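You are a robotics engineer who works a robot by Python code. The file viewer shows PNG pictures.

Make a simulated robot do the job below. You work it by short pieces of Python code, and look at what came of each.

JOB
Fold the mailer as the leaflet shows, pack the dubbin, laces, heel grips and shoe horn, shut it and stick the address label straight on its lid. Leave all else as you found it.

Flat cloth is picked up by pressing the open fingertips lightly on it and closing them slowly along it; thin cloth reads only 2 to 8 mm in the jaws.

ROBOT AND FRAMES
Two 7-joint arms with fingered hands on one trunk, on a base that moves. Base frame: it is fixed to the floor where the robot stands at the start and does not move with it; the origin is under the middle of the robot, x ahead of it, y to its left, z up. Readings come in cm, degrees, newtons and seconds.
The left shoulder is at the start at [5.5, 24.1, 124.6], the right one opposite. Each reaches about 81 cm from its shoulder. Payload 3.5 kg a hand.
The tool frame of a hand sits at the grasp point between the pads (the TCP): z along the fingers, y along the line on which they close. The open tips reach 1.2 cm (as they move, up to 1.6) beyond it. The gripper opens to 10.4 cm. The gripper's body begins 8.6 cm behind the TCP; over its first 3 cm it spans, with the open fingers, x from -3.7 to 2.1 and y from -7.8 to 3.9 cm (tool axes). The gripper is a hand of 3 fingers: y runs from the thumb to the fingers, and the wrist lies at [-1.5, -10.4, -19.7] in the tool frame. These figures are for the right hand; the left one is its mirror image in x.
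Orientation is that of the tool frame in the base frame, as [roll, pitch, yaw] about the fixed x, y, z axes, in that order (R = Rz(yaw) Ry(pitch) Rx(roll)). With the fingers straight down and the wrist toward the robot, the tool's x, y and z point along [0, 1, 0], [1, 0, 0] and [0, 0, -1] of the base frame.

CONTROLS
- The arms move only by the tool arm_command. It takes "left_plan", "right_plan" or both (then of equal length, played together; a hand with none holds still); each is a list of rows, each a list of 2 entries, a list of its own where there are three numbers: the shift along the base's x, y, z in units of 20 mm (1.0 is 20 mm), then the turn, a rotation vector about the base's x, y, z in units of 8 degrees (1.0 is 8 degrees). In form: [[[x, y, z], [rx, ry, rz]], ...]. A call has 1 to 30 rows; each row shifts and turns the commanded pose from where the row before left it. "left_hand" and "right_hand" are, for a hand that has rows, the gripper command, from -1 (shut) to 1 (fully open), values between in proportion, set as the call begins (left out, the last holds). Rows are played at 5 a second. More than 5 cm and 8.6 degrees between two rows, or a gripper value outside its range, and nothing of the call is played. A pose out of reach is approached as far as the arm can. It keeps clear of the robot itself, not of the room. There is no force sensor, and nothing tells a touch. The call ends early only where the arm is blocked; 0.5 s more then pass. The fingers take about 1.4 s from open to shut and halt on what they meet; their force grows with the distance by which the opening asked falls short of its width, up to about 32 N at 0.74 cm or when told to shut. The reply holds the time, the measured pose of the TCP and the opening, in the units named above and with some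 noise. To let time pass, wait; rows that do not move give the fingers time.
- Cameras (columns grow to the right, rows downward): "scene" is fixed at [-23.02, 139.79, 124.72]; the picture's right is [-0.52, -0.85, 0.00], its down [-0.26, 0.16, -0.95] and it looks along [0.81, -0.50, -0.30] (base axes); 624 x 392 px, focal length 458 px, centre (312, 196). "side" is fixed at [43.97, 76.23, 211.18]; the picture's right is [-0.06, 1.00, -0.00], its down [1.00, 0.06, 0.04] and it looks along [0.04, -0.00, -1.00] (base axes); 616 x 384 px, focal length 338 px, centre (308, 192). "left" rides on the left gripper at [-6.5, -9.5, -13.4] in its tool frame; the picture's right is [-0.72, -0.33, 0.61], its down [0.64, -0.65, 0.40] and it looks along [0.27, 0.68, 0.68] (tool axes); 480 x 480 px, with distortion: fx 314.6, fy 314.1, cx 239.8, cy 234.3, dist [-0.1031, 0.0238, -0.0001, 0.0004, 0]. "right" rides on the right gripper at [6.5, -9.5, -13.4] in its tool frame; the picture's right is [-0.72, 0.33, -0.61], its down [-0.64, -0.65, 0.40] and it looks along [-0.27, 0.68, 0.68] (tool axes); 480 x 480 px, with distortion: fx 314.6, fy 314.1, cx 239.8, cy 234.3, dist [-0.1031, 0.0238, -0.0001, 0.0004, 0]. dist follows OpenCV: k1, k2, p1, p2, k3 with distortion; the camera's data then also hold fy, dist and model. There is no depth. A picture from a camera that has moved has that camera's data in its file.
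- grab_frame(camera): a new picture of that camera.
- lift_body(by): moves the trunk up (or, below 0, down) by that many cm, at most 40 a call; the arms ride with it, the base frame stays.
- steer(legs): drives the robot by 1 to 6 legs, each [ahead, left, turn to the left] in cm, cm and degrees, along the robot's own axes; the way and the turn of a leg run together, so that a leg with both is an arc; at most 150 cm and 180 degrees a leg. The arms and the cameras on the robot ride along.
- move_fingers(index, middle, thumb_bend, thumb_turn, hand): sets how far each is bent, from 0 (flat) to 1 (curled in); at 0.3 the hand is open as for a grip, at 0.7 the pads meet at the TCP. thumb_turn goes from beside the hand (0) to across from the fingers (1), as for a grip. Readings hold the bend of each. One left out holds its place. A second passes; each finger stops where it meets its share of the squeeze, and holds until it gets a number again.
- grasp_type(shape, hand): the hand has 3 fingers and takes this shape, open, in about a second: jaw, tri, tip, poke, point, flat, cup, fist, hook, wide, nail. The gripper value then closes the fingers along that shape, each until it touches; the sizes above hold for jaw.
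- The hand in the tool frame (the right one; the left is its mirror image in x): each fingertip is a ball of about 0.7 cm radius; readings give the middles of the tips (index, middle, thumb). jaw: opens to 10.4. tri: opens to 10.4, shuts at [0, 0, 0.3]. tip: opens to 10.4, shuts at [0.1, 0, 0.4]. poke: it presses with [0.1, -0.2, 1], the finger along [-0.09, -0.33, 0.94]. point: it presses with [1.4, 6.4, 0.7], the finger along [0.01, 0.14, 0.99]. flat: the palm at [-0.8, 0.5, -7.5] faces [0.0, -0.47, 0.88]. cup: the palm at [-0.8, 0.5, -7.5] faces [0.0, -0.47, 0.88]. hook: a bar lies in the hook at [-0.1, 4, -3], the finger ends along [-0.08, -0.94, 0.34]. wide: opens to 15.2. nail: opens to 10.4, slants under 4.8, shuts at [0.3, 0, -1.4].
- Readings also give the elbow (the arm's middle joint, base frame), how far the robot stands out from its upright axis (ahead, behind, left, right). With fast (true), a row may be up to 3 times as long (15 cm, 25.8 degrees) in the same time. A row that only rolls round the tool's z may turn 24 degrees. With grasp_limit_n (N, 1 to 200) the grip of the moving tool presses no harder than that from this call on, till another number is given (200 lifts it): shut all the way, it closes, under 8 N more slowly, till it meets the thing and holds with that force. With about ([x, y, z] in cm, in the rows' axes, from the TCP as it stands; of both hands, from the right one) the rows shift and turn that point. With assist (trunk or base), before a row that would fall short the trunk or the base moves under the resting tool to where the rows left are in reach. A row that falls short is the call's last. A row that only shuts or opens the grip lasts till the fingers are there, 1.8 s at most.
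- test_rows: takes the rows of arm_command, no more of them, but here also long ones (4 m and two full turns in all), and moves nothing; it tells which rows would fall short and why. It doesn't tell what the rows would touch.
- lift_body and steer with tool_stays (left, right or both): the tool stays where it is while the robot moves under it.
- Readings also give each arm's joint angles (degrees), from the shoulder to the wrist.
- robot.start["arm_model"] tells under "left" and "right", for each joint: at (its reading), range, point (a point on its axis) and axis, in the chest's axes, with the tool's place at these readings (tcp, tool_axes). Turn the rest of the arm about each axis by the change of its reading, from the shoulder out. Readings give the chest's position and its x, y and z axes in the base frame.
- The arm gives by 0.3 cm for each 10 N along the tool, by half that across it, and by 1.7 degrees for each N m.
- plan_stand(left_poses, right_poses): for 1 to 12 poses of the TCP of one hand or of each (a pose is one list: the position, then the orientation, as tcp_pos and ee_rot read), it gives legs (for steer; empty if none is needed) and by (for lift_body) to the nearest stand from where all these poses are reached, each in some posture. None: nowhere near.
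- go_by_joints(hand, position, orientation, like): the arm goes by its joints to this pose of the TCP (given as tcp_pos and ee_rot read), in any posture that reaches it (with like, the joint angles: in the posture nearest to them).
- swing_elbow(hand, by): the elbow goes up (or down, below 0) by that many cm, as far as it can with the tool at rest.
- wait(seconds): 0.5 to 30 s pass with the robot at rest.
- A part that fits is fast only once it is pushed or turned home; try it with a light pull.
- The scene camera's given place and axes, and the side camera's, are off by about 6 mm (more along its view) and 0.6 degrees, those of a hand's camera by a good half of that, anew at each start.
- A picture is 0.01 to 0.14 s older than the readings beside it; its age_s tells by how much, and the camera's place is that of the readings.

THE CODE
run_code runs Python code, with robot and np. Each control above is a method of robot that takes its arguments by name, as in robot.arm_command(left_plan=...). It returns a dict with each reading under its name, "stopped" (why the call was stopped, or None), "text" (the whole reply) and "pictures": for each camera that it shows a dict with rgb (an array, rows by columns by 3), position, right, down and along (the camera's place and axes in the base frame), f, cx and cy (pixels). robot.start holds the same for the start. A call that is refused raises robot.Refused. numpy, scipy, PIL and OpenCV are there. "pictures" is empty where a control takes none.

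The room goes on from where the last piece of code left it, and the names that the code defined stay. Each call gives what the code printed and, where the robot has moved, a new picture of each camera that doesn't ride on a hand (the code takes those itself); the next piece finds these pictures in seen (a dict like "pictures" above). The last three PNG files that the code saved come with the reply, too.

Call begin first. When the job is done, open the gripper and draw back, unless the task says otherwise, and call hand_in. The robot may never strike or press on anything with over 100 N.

Request:
begin()

```text
The code runs in /workdir/runs/start0.
t: 0.0
left_tcp_pos: [35.97, 34.55, 101.01]
left_ee_rot: [179.9, 0.1, 89.9]
left_width: 10.33
left_shape: jaw
left_bend: [0.3, 0.3, 0.3, 0.97]
left_fingertips: [[-0.66, 5.79, 0.28], [1.04, 5.86, 0.48], [0.04, -5.89, 0.22]]
left_joint angles: [-3.3, 47.9, 20.2, 143.7, 47.4, -94.8, 27.6]
left_elbow: [5.0, 47.02, 104.98]
right_tcp_pos: [48.72, -0.49, 105.43]
right_ee_rot: [-179.9, -0.1, 90.0]
right_width: 10.35
right_shape: jaw
right_bend: [0.3, 0.3, 0.3, 0.97]
right_fingertips: [[0.55, 5.84, 0.25], [-1.1, 5.86, 0.38], [0.01, -5.93, 0.17]]
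right_joint angles: [80.3, 14.0, -72.4, 106.3, -138.9, 102.6, -101.8]
right_elbow: [34.75, -28.48, 117.38]
trunk travel left (down, up): [-34.2, 41.2]
robot x, y, heading: [-0.11, 0.0, -0.1]
stands out: [56.2, 24.0, 54.8, 34.6]
chest position: [3.53, 0.02, 124.72]
chest axes: [[0.9953, 0.0, -0.0964], [0.0, 1.0, 0.0], [0.0964, 0.0, 0.9953]]
at 0 s; pictures: scene, side
```

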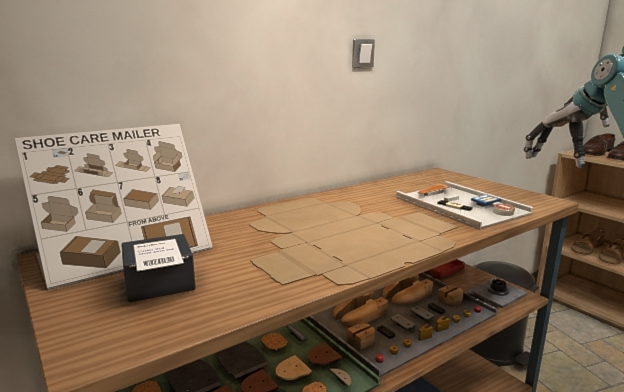

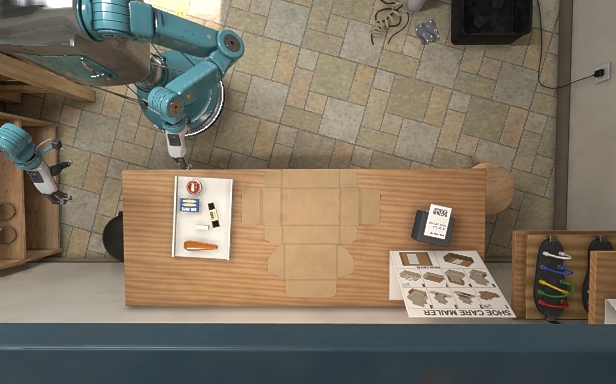

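```python
from PIL import Image
import json
print(robot.start.keys())
print(robot.start['arm_model'])
P=robot.start['pictures']
for k,v in P.items():
    print(k,{a:b for a,b in v.items() if a!='rgb'})
def save(im,name,box=None,s=1):
    I=Image.fromarray(np.asarray(im).astype(np.uint8))
    if box: I=I.crop(box)
    if s!=1: I=I.resize((int(I.width*s),int(I.height*s)),Image.LANCZOS)
    I.save(name)
save(P['scene']['rgb'],'a.png',(0,110,230,310),5)
save(P['side']['rgb'],'b.png',(150,150,400,320),5)
save(P['scene']['rgb'],'c.png',(230,160,560,300),4)
```

```text
dict_keys(['stopped', 'text', 't', 'left_tcp_pos', 'left_ee_rot', 'left_width', 'left_shape', 'left_bend', 'left_fingertips', 'left_joint angles', 'left_elbow', 'right_tcp_pos', 'right_ee_rot', 'right_width', 'right_shape', 'right_bend', 'right_fingertips', 'right_joint angles', 'right_elbow', 'trunk travel left (down, up)', 'robot x, y, heading', 'stands out', 'chest position', 'chest axes', 'pictures', 'arm_model'])
{'left': {'at': [-3.34, 47.91, 20.23, 143.75, 47.36, -94.8, 27.58], 'range': [[-66.0, 170.0], [-23.0, 147.0], [-147.0, 147.0], [2.0, 144.0], [-164.0, 164.0], [-115.0, 115.0], [-172.0, 172.0]], 'point': [[2.0, 17.35, 0.0], [2.0, 24.05, 0.0], [1.65, 30.77, -6.05], [3.56, 47.1, -19.6], [10.99, 44.79, -14.4], [22.24, 36.05, -1.93], [25.96, 36.05, -5.98]], 'axis': [[0.0, -1.0, 0.0], [0.9983, 0.0, -0.0582], [0.039, -0.7421, 0.6692], [0.3047, -0.629, -0.7152], [-0.5942, 0.4614, -0.6588], [-0.3412, -0.8864, -0.313], [-0.6761, 0.0001, 0.7368]], 'slides': [False, False, False, False, False, False, False], 'tcp': [34.54, 34.54, -20.56], 'tool_axes': [[0.0, 1.0, -0.0001], [0.9953, 0.0, 0.0965], [0.0965, -0.0001, -0.9953]]}, 'right': {'at': [80.31, 14.02, -72.35, 106.29, -138.87, 102.61, -101.75], 'range': [[-66.0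, 170.0], [-23.0, 147.0], [-147.0, 147.0], [2.0, 144.0], [-164.0, 164.0], [-115.0, 115.0], [-172.0, 172.0]], 'point': [[2.0, -17.35, 0.0], [2.0, -24.05, 0.0], [10.65, -26.24, -1.48], [31.64, -28.7, -4.18], [34.5, -20.11, -1.79], [34.48, -2.03, 3.8], [38.2, -2.03, -0.25]], 'axis': [[0.0, -1.0, 0.0], [-0.1683, 0.0, -0.9857], [0.9564, -0.2422, -0.1633], [0.088, -0.2941, 0.9517], [-0.0009, 0.9554, 0.2954], [-0.7215, 0.2039, -0.6617], [0.6759, -0.0001, -0.737]], 'slides': [False, False, False, False, False, False, False], 'tcp': [46.78, -0.52, -14.82], 'tool_axes': [[0.0002, 1.0, 0.0001], [0.9954, -0.0003, 0.0963], [0.0963, 0.0001, -0.9954]]}}
scene {'position': array([-23.02, 139.79, 124.72]), 'right': array([-0.5246, -0.8513,  0.    ]), 'down': array([-0.2558,  0.1576, -0.9538]), 'along': array([ 0.812 , -0.5004, -0.3005]), 'f': 457.5, 'cx': 312.0, 'cy': 196.0, 'age_s': 0.127}
right {'position': array([ 39.13,   6.05, 118.99]), 'right': array([ 0.3253, -0.719 ,  0.6143]), 'down': array([-0.653 , -0.6407, -0.404 ]), 'along': array([ 0.6839, -0.2697, -0.678 ]), 'f': 314.6, 'cx': 239.8, 'cy': 234.3, 'fy': 314.1, 'dist': array([-1.031e-01,  2.380e-02, -1.000e-04,  4.000e-04,  0.000e+00]), 'model': 'radial', 'age_s': 0.134}
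left {'position': array([ 26.45,  28.04, 114.36]), 'right': array([-0.3252, -0.7186, -0.6147]), 'down': array([-0.6535,  0.6406, -0.4031]), 'along': array([ 0.6836,  0.2706, -0.6779]), 'f': 314.6, 'cx': 239.8, 'cy': 234.3, 'fy': 314.1, 'dist': array([-1.031e-01,  2.380e-02, -1.000e-04,  4.000e-04,  0.000e+00]), 'model': 'radial', 'age_s': 0.111}
side {'position': array([ 43.97,  76.23, 211.18]), 'right': array([-0.0564,  0.9984, -0.0048]), 'down': array([0.9976, 0.0565, 0.0388]), 'along': array([ 0.0391, -0.0026, -0.9992]), 'f': 337.6, 'cx': 308.0, 'cy': 192.0, 'age_s': 0.129}
at 0 s; pictures: a.png, b.png, c.png
```

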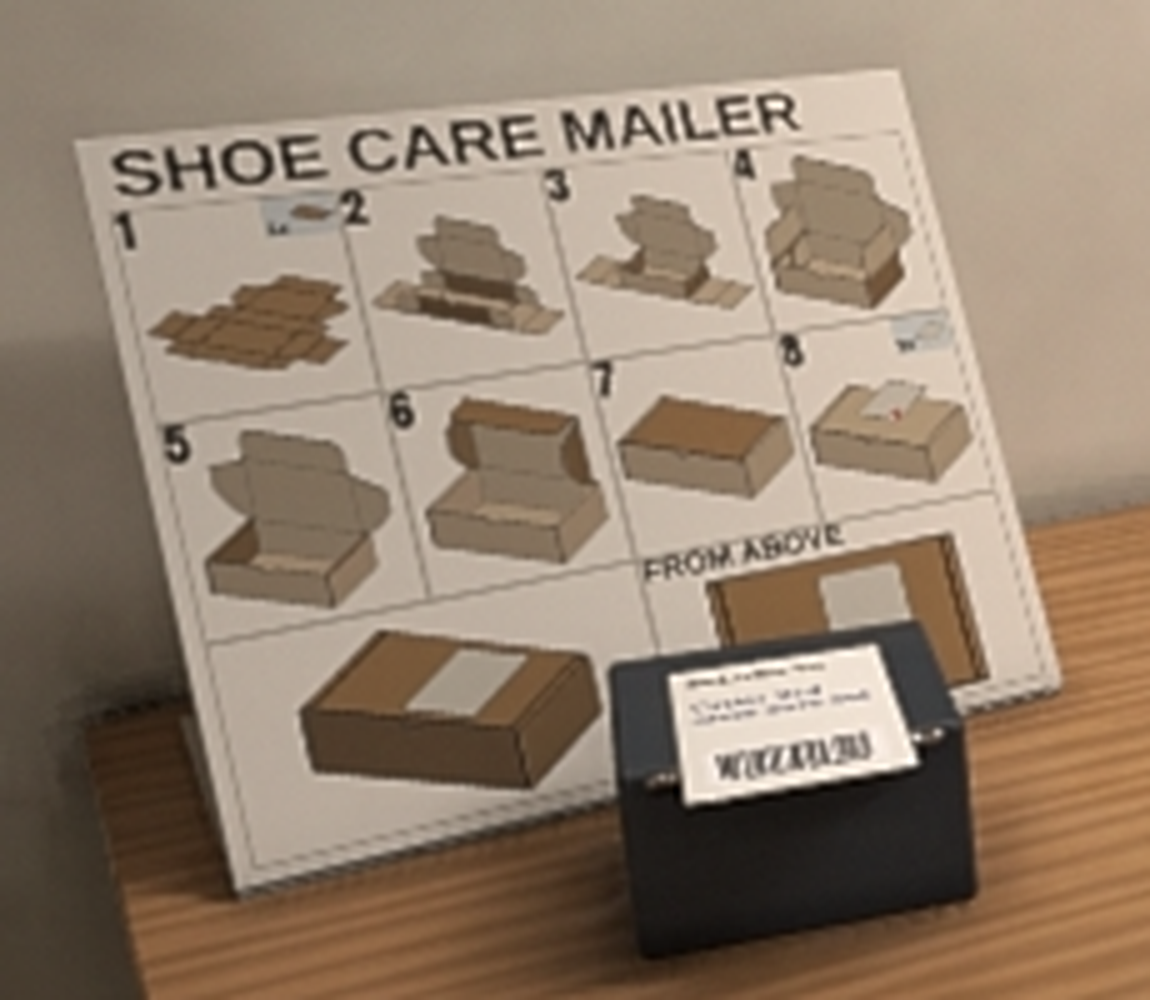

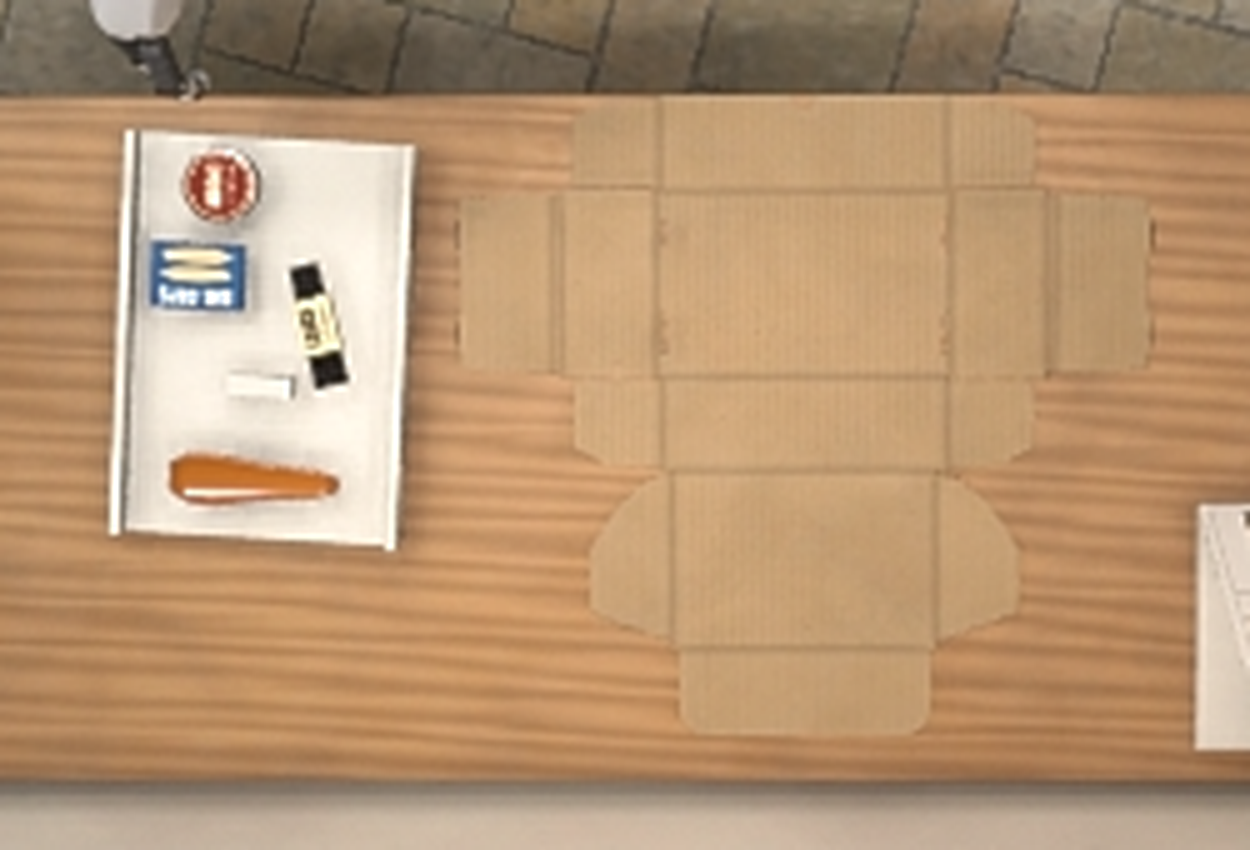

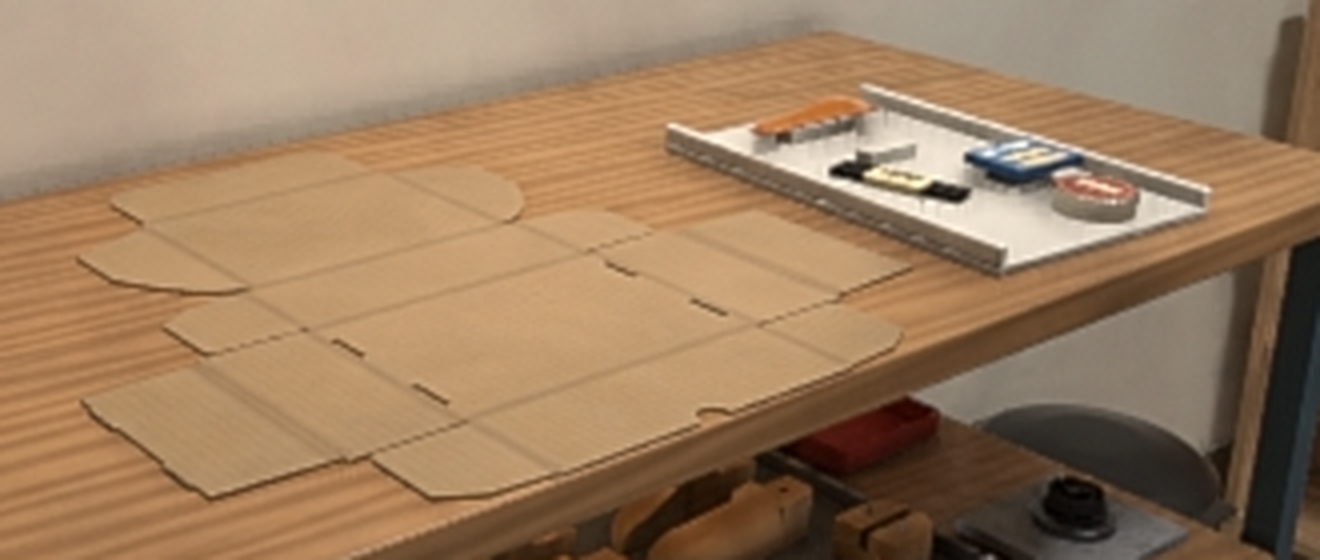

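```python
import cv2
from scipy.spatial.transform import Rotation as Rot
np.set_printoptions(precision=2,suppress=True,linewidth=160)
def ray(c,u,v):
    if 'dist' in c and c.get('dist') is not None:
        K=np.array([[c['f'],0,c['cx']],[0,c.get('fy',c['f']),c['cy']],[0,0,1]])
        p=cv2.undistortPoints(np.array([[[u,v]]],float),K,np.array(c['dist'],float))[0,0]
    else: p=[(u-c['cx'])/c['f'],(v-c['cy'])/c['f']]
    d=p[0]*np.array(c['right'])+p[1]*np.array(c['down'])+np.array(c['along'])
    return np.array(c['position'],float),d/np.linalg.norm(d)
def onz(c,u,v,z):
    o,d=ray(c,u,v); return o+d*(z-o[2])/d[2]
def proj(c,p):
    p=np.atleast_2d(np.array(p,float))-np.array(c['position'])
    q=np.stack([p@np.array(c['right']),p@np.array(c['down']),p@np.array(c['along'])],1)
    x=q[:,0]/q[:,2];y=q[:,1]/q[:,2]
    if 'dist' in c and c.get('dist') is not None:
        k=c['dist'];r2=x*x+y*y;s=1+k[0]*r2+k[1]*r2*r2
        x,y=x*s+2*k[2]*x*y+k[3]*(r2+2*x*x),y*s+k[2]*(r2+2*y*y)+2*k[3]*x*y
    return np.stack([x*c['f']+c['cx'],y*c.get('fy',c['f'])+c['cy']],1)
def tri(*obs):
    A=np.zeros((3,3));b=np.zeros(3);rs=[]
    for c,u,v in obs:
        o,d=ray(c,u,v);M=np.eye(3)-np.outer(d,d);A+=M;b+=M@o;rs.append((o,M))
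    p=np.linalg.solve(A,b)
    return p,[float(np.round(np.linalg.norm(M@(p-o)),2)) for o,M in rs]
sc,sd=P['scene'],P['side']
def S(u,v): return (sd,150+u/5,150+v/5)
def C(u,v): return (sc,230+u/4,160+v/4)
for n,a,b in [('FL base',S(950,190),C(462,422)),('FR base',S(657,190),C(757,325)),('BL base',S(948,376),C(303,329)),('BR',S(660,376),C(588,251)),('tabL',S(1150,200),C(210,497)),('tabL2',S(1148,368),C(82,403)),('tabR',S(460,198),C(912,268)),('lidL',S(940,472),C(247,289))]:
    print(n,*tri(a,b))
save(P['left']['rgb'],'a.png',None,2);save(P['right']['rgb'],'b.png',None,2)
```

```text
FL base [46.94 88.2  82.2 ] [0.23, 0.23]
FR base [48.27 65.86 82.2 ] [0.29, 0.29]
BL base [61.28 89.05 82.35] [0.43, 0.43]
BR [62.5  66.91 82.43] [0.33, 0.33]
tabL [ 46.74 103.35  82.25] [0.07, 0.07]
tabL2 [ 59.65 104.12  82.11] [0.14, 0.14]
tabR [49.78 50.87 82.22] [0.35, 0.35]
lidL [68.66 88.8  82.28] [0.31, 0.31]
at 0 s; pictures: a.png, b.png
```

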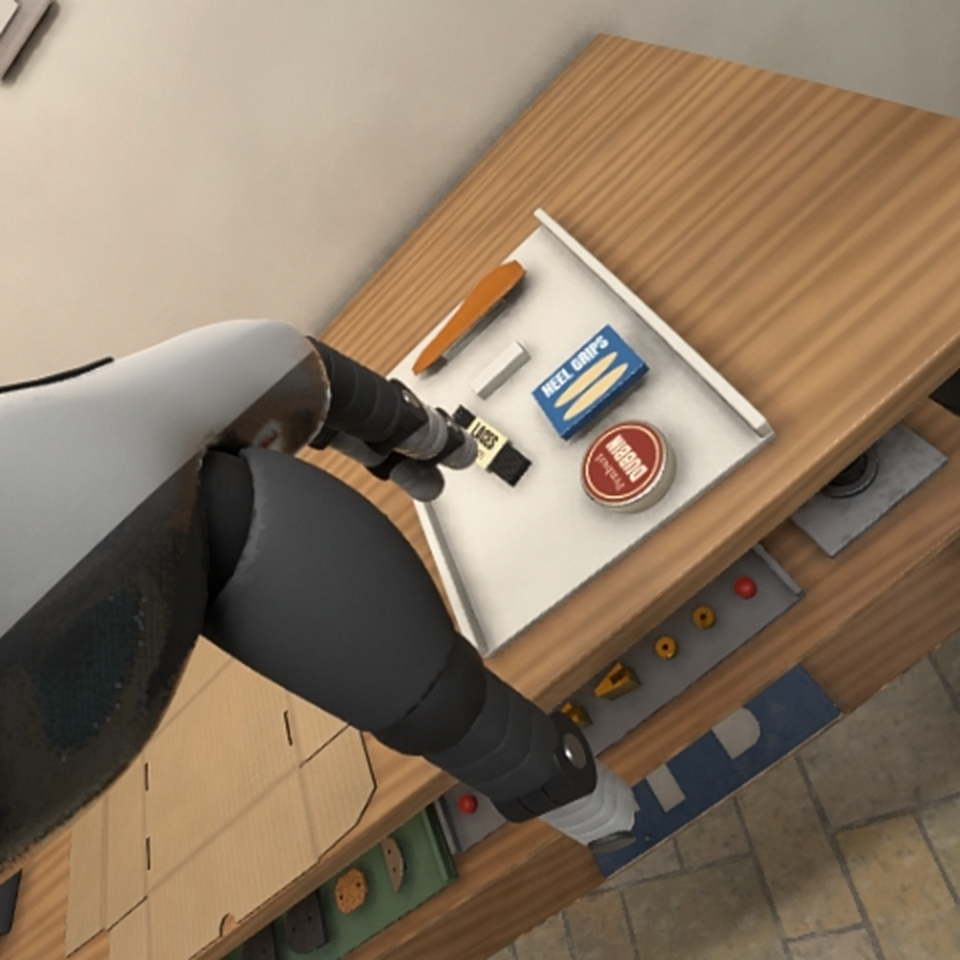

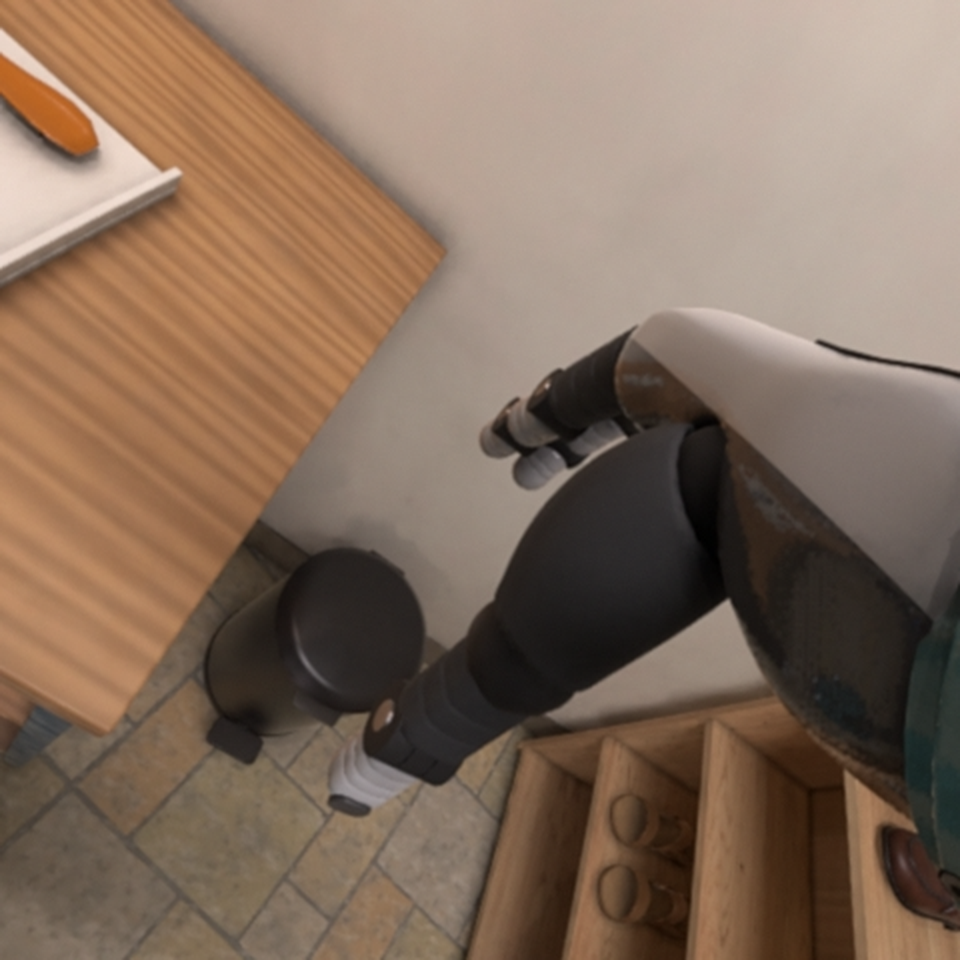

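```python
def RR(rpy): return Rot.from_euler('xyz',rpy,degrees=True).as_matrix()
def rpy(R): return Rot.from_matrix(R).as_euler('xyz',degrees=True)
last=robot.start
def upd(r):
    global last
    if 'left_tcp_pos' in r: last=r
    if r.get('stopped'): print('STOPPED:',r['stopped'])
    return r
def pose(h): return np.array(last[h+'_tcp_pos'],float),RR(last[h+'_ee_rot'])
r=upd(robot.steer(legs=[[0,76,0],[0,0,3.3]]))
print(r['text'])
```

```text
t: 4.6
left_tcp_pos: [33.7, 112.05, 100.95]
left_ee_rot: [-180.0, -0.1, 93.5]
left_width: 10.33
left_shape: jaw
left_bend: [0.3, 0.3, 0.3, 0.97]
left_fingertips: [[-0.66, 5.79, 0.28], [1.04, 5.86, 0.48], [0.04, -5.89, 0.22]]
left_joint angles: [-3.4, 47.9, 20.2, 143.8, 47.4, -94.8, 27.6]
left_elbow: [2.11, 122.87, 104.86]
right_tcp_pos: [48.46, 77.88, 105.53]
right_ee_rot: [-180.0, 0.0, 93.4]
right_width: 10.35
right_shape: jaw
right_bend: [0.3, 0.3, 0.3, 0.97]
right_fingertips: [[0.55, 5.84, 0.25], [-1.1, 5.86, 0.38], [0.01, -5.93, 0.17]]
right_joint angles: [80.3, 14.0, -72.4, 106.3, -138.9, 102.6, -101.8]
right_elbow: [36.19, 48.71, 117.81]
trunk travel left (down, up): [-34.2, 41.2]
robot x, y, heading: [0.01, 75.58, 3.4]
stands out: [56.2, 24.0, 54.8, 34.6]
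chest position: [3.44, 75.73, 124.86]
chest axes: [[0.9936, 0.0592, -0.0965], [-0.0594, 0.9982, 0.0003], [0.0964, 0.0054, 0.9953]]
at 5 s; pictures: scene, side
```

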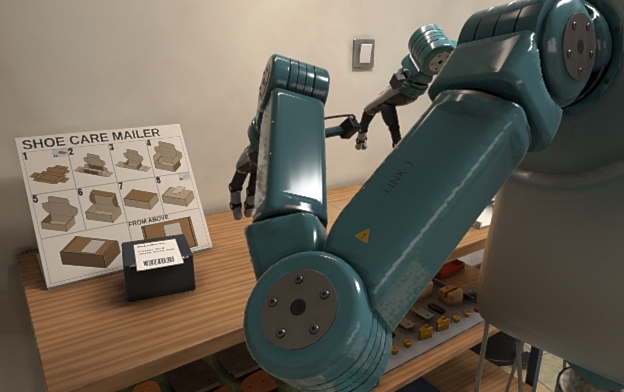

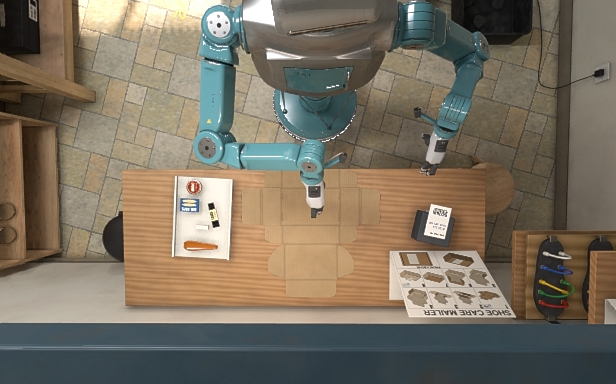

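```python
def grab(c):
    r=robot.grab_frame(camera=c); upd(r); return r['pictures'][c]
L=grab('left');Rc=grab('right')
save(L['rgb'],'a.png',None,2);save(Rc['rgb'],'b.png',None,2)
```

```text
at 5 s; pictures: a.png, b.png
```

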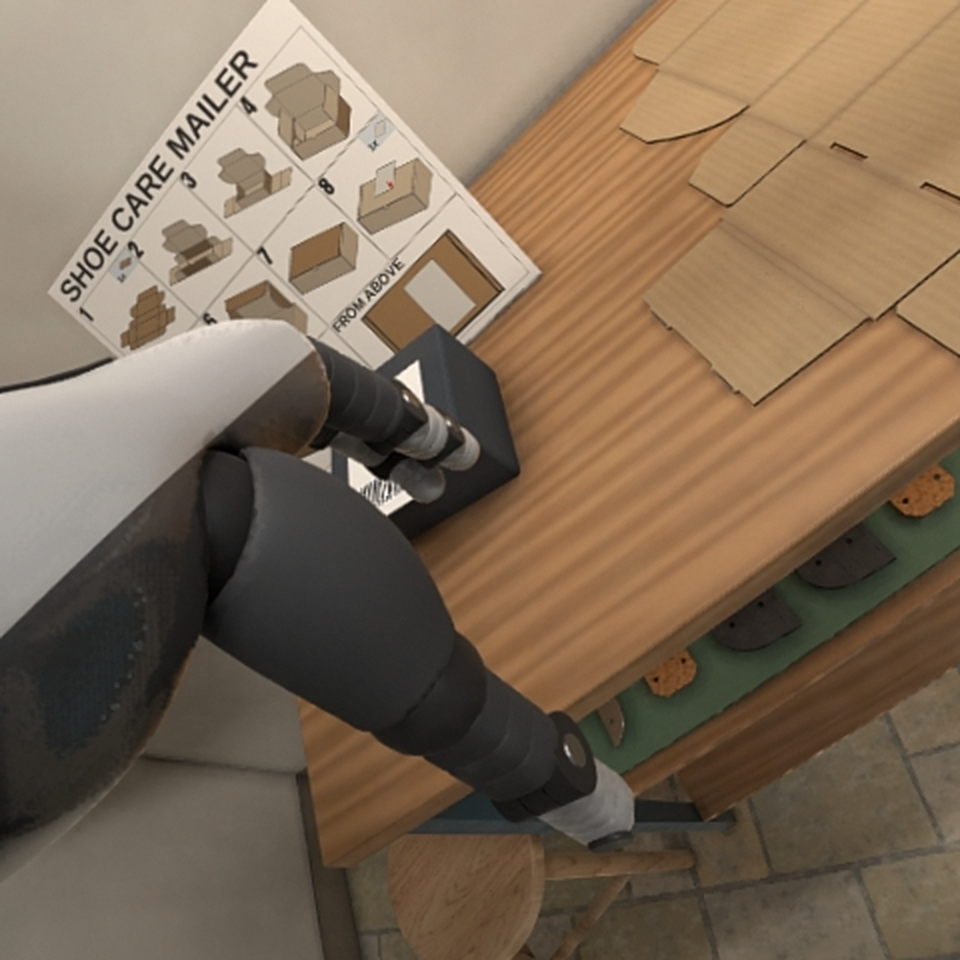

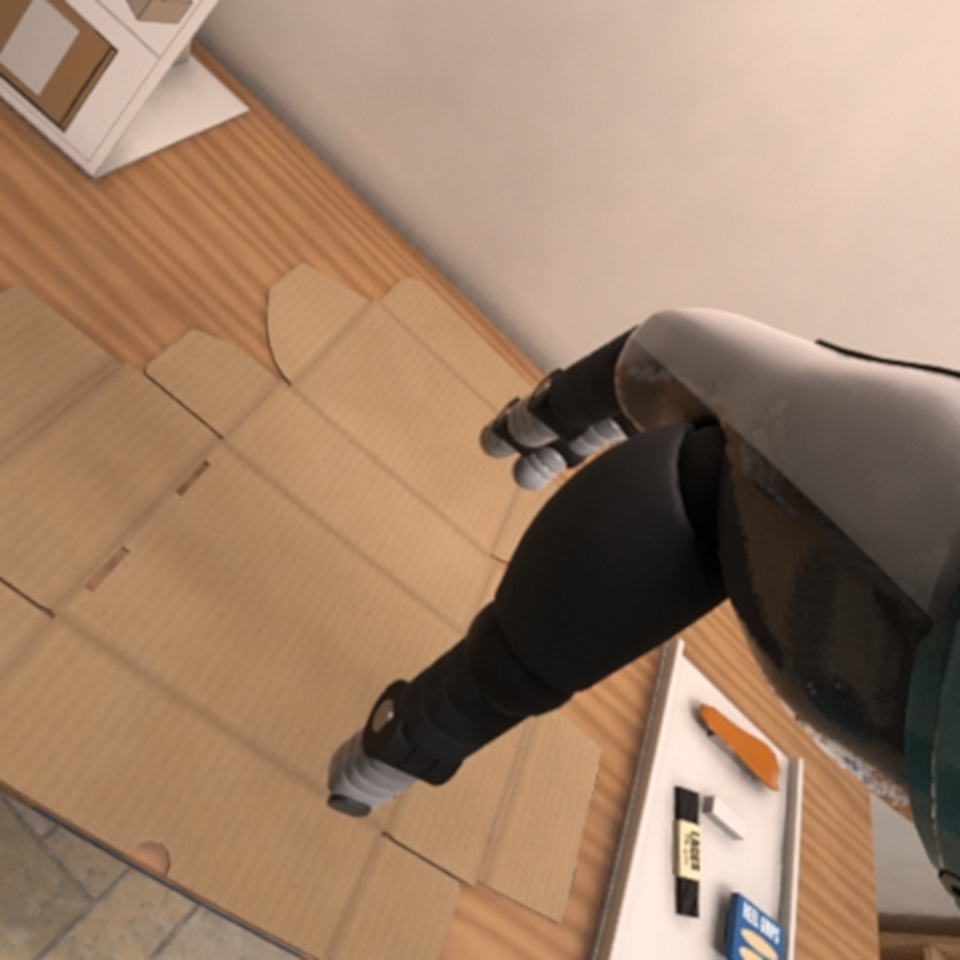

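```python
from scipy.spatial.transform import Slerp
cmd={}
def sync(h=None):
    for k in ([h] if h else ['left','right']): cmd[k]=pose(k)
sync()
def interp(p0,R0,p1,R1,n):
    rv=Rot.from_matrix(R1@R0.T).as_rotvec()
    return [(p0+(p1-p0)*(i/n),Rot.from_rotvec(rv*i/n).as_matrix()@R0) for i in range(1,n+1)]
def nsteps(p0,R0,p1,R1,step,ang):
    a=np.degrees(np.linalg.norm(Rot.from_matrix(R1@R0.T).as_rotvec()))
    return max(1,int(np.ceil(max(np.linalg.norm(p1-p0)/step,a/ang)-1e-6)))
def torows(p0,R0,path):
    rows=[]
    for p,R in path:
        rows.append([((p-p0)/2).tolist(),(np.degrees(Rot.from_matrix(R@R0.T).as_rotvec())/8).tolist()]);p0,R0=p,R
    return rows
def play(paths,quiet=False,**kw):
    # paths: dict hand-> list of (p,R), equal length
    n=len(next(iter(paths.values())))
    for i in range(0,n,30):
        args=dict(kw)
        for h,pa in paths.items(): args[h+'_plan']=torows(*cmd[h],pa[i:i+30])
        r=upd(robot.arm_command(**args))
        for h,pa in paths.items(): cmd[h]=pa[i:i+30][-1]
        if r.get('stopped'):
            for h in paths: sync(h)
            break
    if not quiet:
        for h in paths:
            p,R=pose(h);pc,Rc_=paths[h][-1]
            print(h,'at',toT(p),'err',AT.T@(p-pc),'ang %.1f'%np.degrees(np.linalg.norm(Rot.from_matrix(R@Rc_.T).as_rotvec())),'w',last[h+'_width'],'t',last['t'])
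    return r
def mkpaths(wps,step=3,ang=7):
    # wps: list of dict hand->(p,R)
    hs=set(h for w in wps for h in w);cur={h:cmd[h] for h in hs};paths={h:[] for h in hs}
    for w in wps:
        tg={h:(np.array(w[h][0],float),cur[h][1] if w[h][1] is None else w[h][1]) if h in w else cur[h] for h in hs}
        n=max(nsteps(*cur[h],*tg[h],step,ang) for h in hs)
        for h in hs: paths[h]+=interp(*cur[h],*tg[h],n)
        cur=tg
    return paths
def mvW(wps,step=3,ang=7,**kw): return play(mkpaths(wps,step,ang),**kw)
# table frame
th=np.radians(3.3)
AT=np.array([[np.cos(th),-np.sin(th),0],[np.sin(th),np.cos(th),0],[0,0,1]])
OT=np.array([54.75,77.5,82.0])
def toT(p): return (np.array(p,float)-OT)@AT
def frT(p): return OT+np.array(p,float)@AT.T
def cv(w): return {h:(frT(p),None if R is None else AT@R) for h,(p,R) in w.items()}
def mv(*wps,**kw): return mvW([cv(w) for w in wps],**kw)
def poseT(h):
    p,R=pose(h);return toT(p),AT.T@R
def cmdT(h):
    p,R=cmd[h];return toT(p),AT.T@R
def test(*wps):
    args={}
    for h in set(h for w in wps for h in w):
        pa=[];cur=cmd[h]
        for w in wps:
            w=cv(w)
            if h in w: cur=(w[h][0],cur[1] if w[h][1] is None else w[h][1])
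            pa.append(cur)
        args[h+'_plan']=torows(*cmd[h],pa)
    r=robot.test_rows(**args);print(r['text']);return r
D0=np.array([[0,1,0],[1,0,0],[0,0,-1]],float).T
def rx(a): return Rot.from_euler('x',a,degrees=True).as_matrix()
def ry(a): return Rot.from_euler('y',a,degrees=True).as_matrix()
def rz(a): return Rot.from_euler('z',a,degrees=True).as_matrix()
for n,a,b in [('TL',(sc,15,138),(L,25,146)),('TR',(sc,180,124),(L,140,-3)),('BR',(sc,212,248),(L,271,136))]:
    p,e=tri(a,b);print(n,toT(p),e)
print(poseT('left'),poseT('right'))
```

```text
TL [34.86 63.36 26.07] [0.14, 0.14]
TR [36.17 29.01 25.69] [0.22, 0.22]
BR [19.89 29.15 -1.51] [0.55, 0.55]
(array([-19.03,  35.7 ,  18.95]), array([[-0.,  1., -0.],
       [ 1.,  0.,  0.],
       [ 0., -0., -1.]])) (array([-6.26,  0.74, 23.53]), array([[-0.,  1., -0.],
       [ 1.,  0., -0.],
       [ 0., -0., -1.]]))
at 5 s; pictures: none, as the robot has not moved
```

```python
mv({'left':([8,57,22],ry(-15)@D0)})
L=grab('left');save(L['rgb'],'a.png',None,2)
def rect(c,o,ex,ey,w,h,s,name):
    # o origin (T frame), ex,ey unit vectors, w,h cm, s px/cm
    X,Y=np.meshgrid(np.arange(int(w*s))/s,np.arange(int(h*s))/s)
    pts=np.array(o,float)+X[...,None]*np.array(ex)+Y[...,None]*np.array(ey)
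    uv=proj(c,frT(pts.reshape(-1,3))).reshape(X.shape+(2,)).astype(np.float32)
    im=cv2.remap(np.ascontiguousarray(c['rgb']),uv[...,0],uv[...,1],cv2.INTER_CUBIC)
    if name: Image.fromarray(im).save(name)
    return im
TL=np.array([34.86,63.36,26.07]);TR=np.array([36.17,29.01,25.69]);BR=np.array([19.89,29.15,-1.0])
ex=(TR-TL)/np.linalg.norm(TR-TL);ey=BR-TR;ey-=ex*(ey@ex);ey/=np.linalg.norm(ey)
_=rect(L,TL-ex-ey,ex,ey,37,33,36,'b.png')
```

```text
left at [ 8.07 57.07 21.97] err [ 0.07  0.07 -0.03] ang 0.1 w 10.36 t 7.6
at 8 s; pictures: scene, side, a.png, b.png
```

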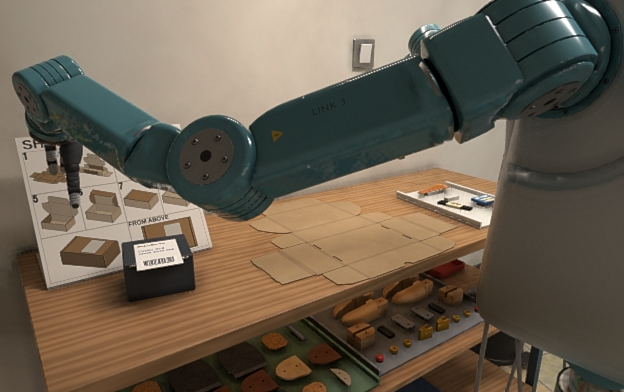

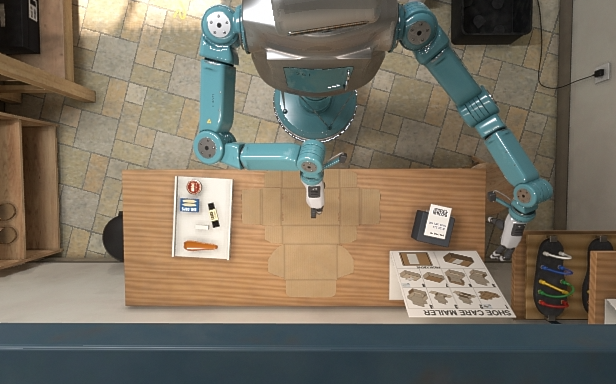

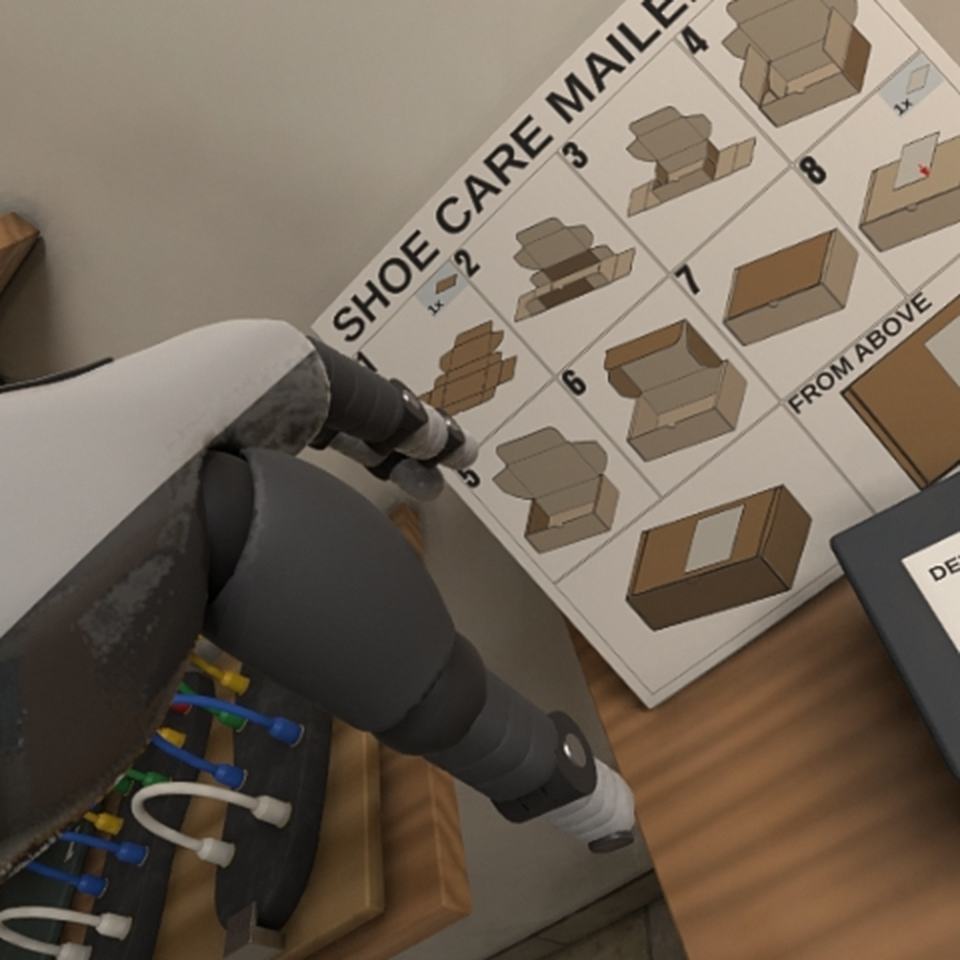

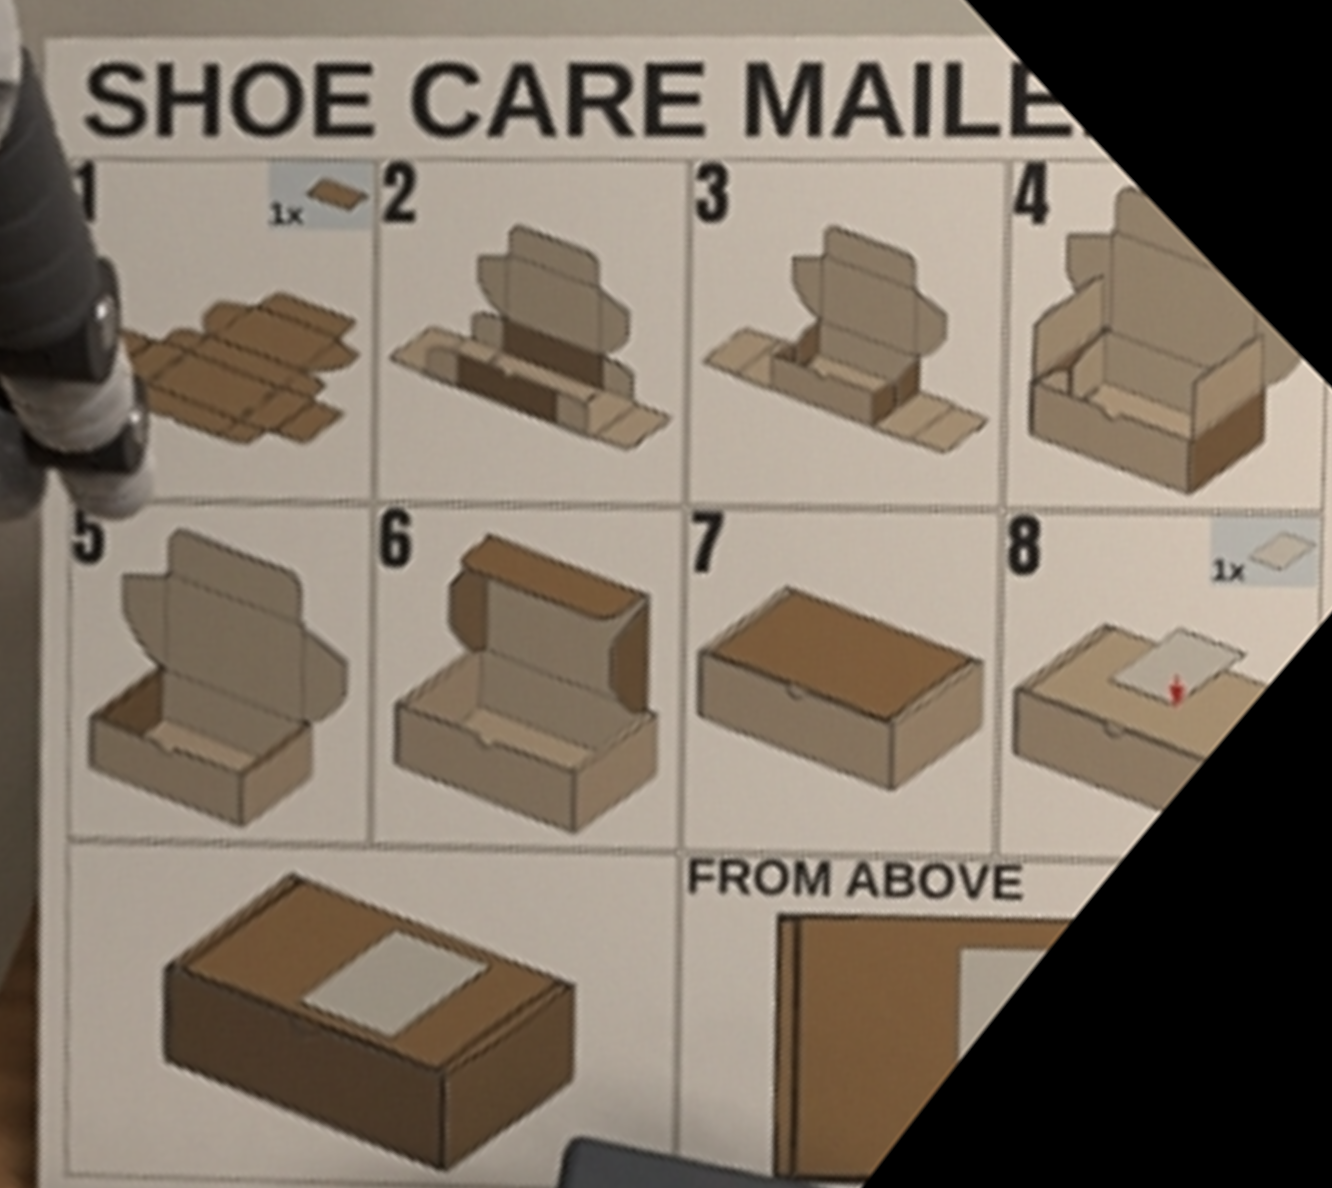

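```python
mv({'left':([4,40,22],ry(-10)@D0)})
L=grab('left');save(L['rgb'],'a.png',None,2)
_=rect(L,TL-ex-ey,ex,ey,37,33,30,'b.png')
mv({'left':([-14,45,20],D0)})
L2=grab('left');save(L2['rgb'],'c.png',None,2)
```

```text
left at [ 3.98 40.07 21.92] err [-0.02  0.07 -0.08] ang 0.3 w 10.36 t 9.2
left at [-13.88  45.14  19.94] err [ 0.12  0.14 -0.06] ang 0.4 w 10.36 t 11.1
at 11 s; pictures: scene, side, a.png, b.png, c.png
```

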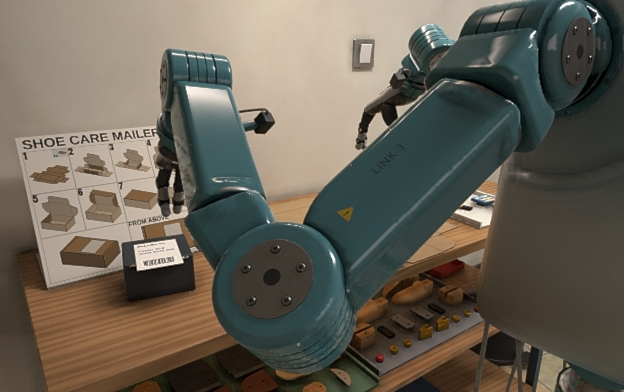

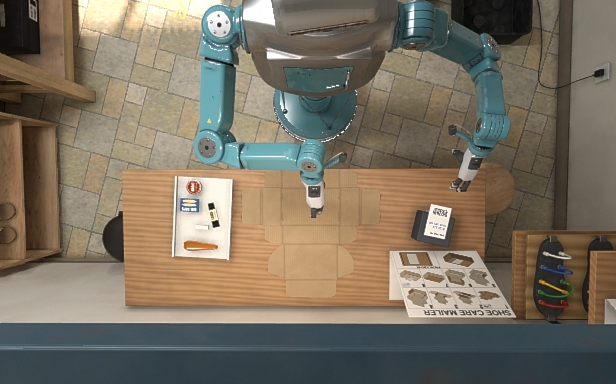

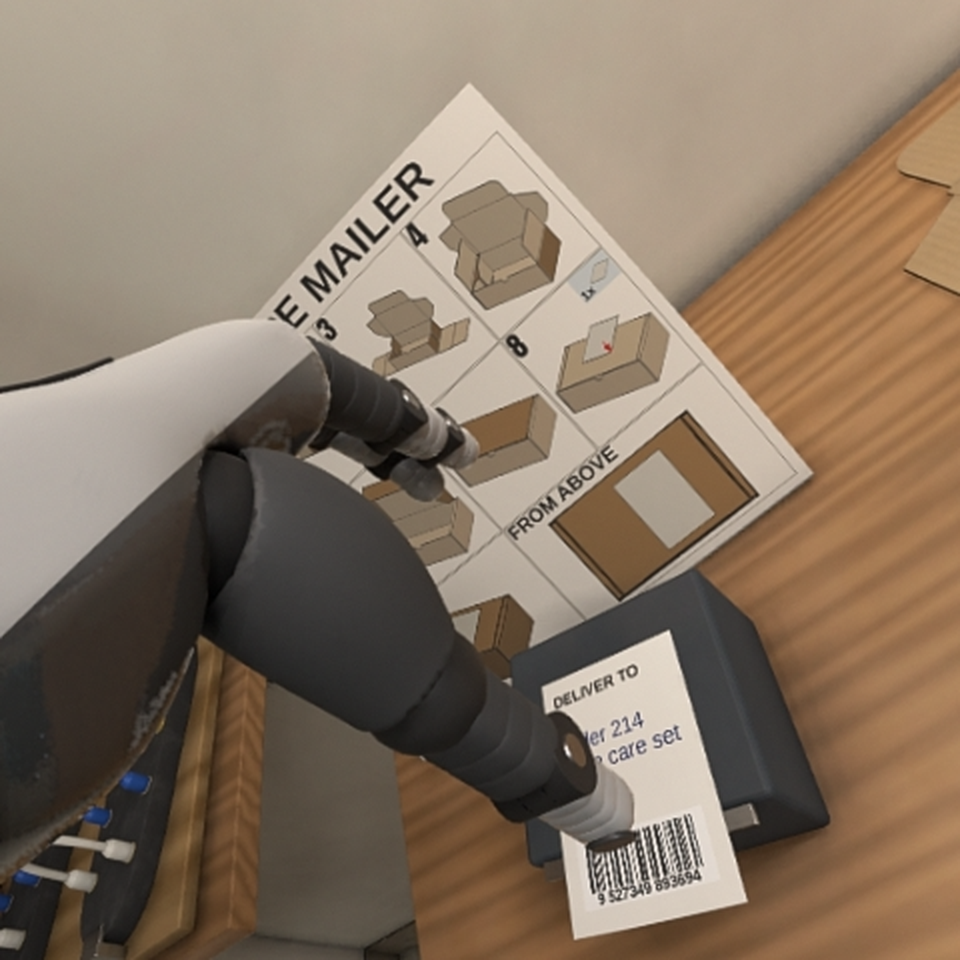

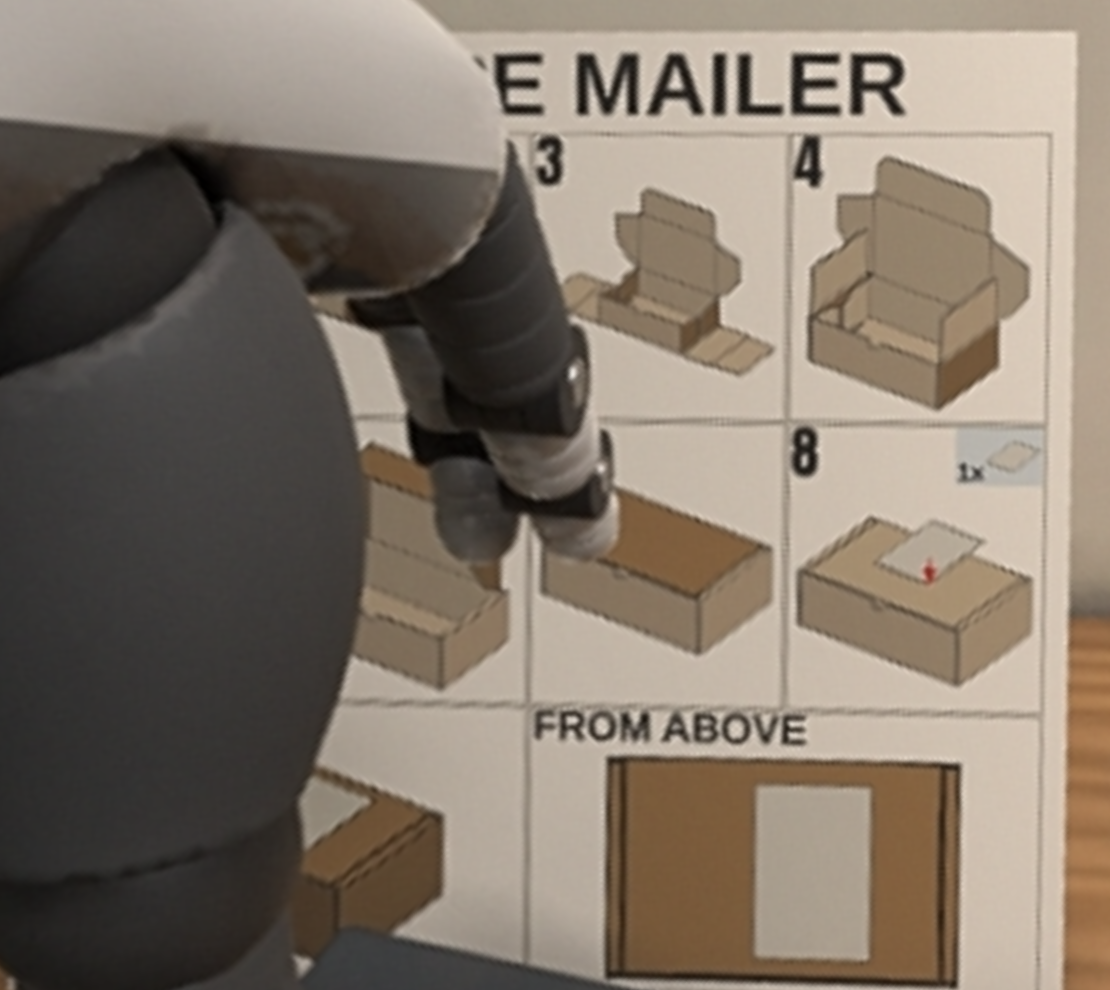

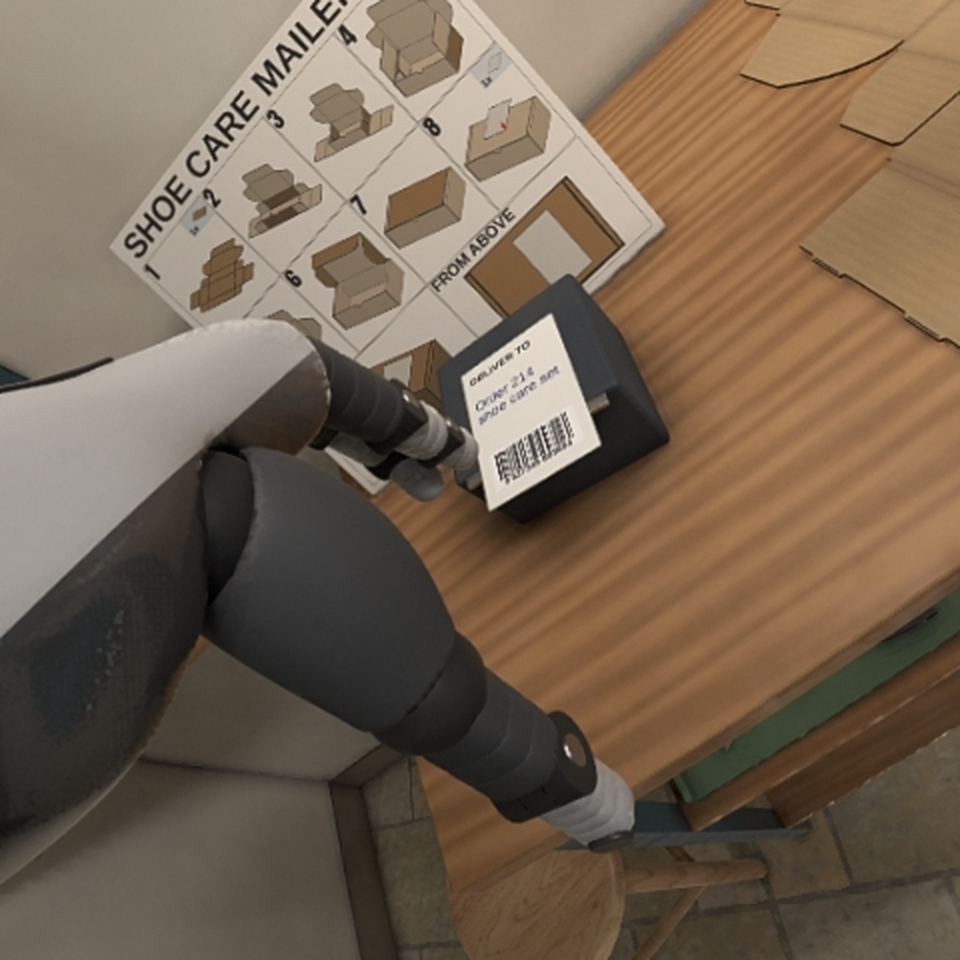

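```python
from PIL import ImageDraw
def top(c,name,x0=-18,x1=38,y0=-32,y1=32,z=0.2,s=18,grid=5):
    im=rect(c,[x1,y1,z],[0,-1,0],[-1,0,0],y1-y0,x1-x0,s,None)
    I=Image.fromarray(im);d=ImageDraw.Draw(I)
    if grid:
        for x in np.arange(np.ceil(x0/grid)*grid,x1,grid):
            for y in np.arange(np.ceil(y0/grid)*grid,y1,grid):
                u,v=(y1-y)*s,(x1-x)*s;d.line([u-3,v,u+3,v],fill=(0,0,255));d.line([u,v-3,u,v+3],fill=(0,0,255))
            d.text((2,(x1-x)*s-5),'%g'%x,fill=(255,0,0))
        for y in np.arange(np.ceil(y0/grid)*grid,y1,grid): d.text(((y1-y)*s-5,2),'%g'%y,fill=(255,0,0))
    if name: I.save(name)
    return I
mv({'left':([-14,25,24],D0),'right':([-14,-25,24],D0)})
mv({'left':([-2,18,24],ry(25)@D0),'right':([-2,-18,24],ry(25)@D0)})
L=grab('left');Rc=grab('right')
top(L,'a.png');top(Rc,'b.png')
```

```text
right at [-14.   -24.66  23.82] err [-0.    0.34 -0.18] ang 0.2 w 10.35 t 13.4
left at [-13.97  25.08  23.84] err [ 0.03  0.08 -0.16] ang 0.3 w 10.36 t 13.4
right at [ -1.55 -17.81  23.8 ] err [ 0.45  0.19 -0.2 ] ang 0.2 w 10.35 t 15.6
left at [-1.93 18.18 23.9 ] err [ 0.07  0.18 -0.1 ] ang 0.2 w 10.36 t 15.6
at 16 s; pictures: scene, side, a.png, b.png
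```

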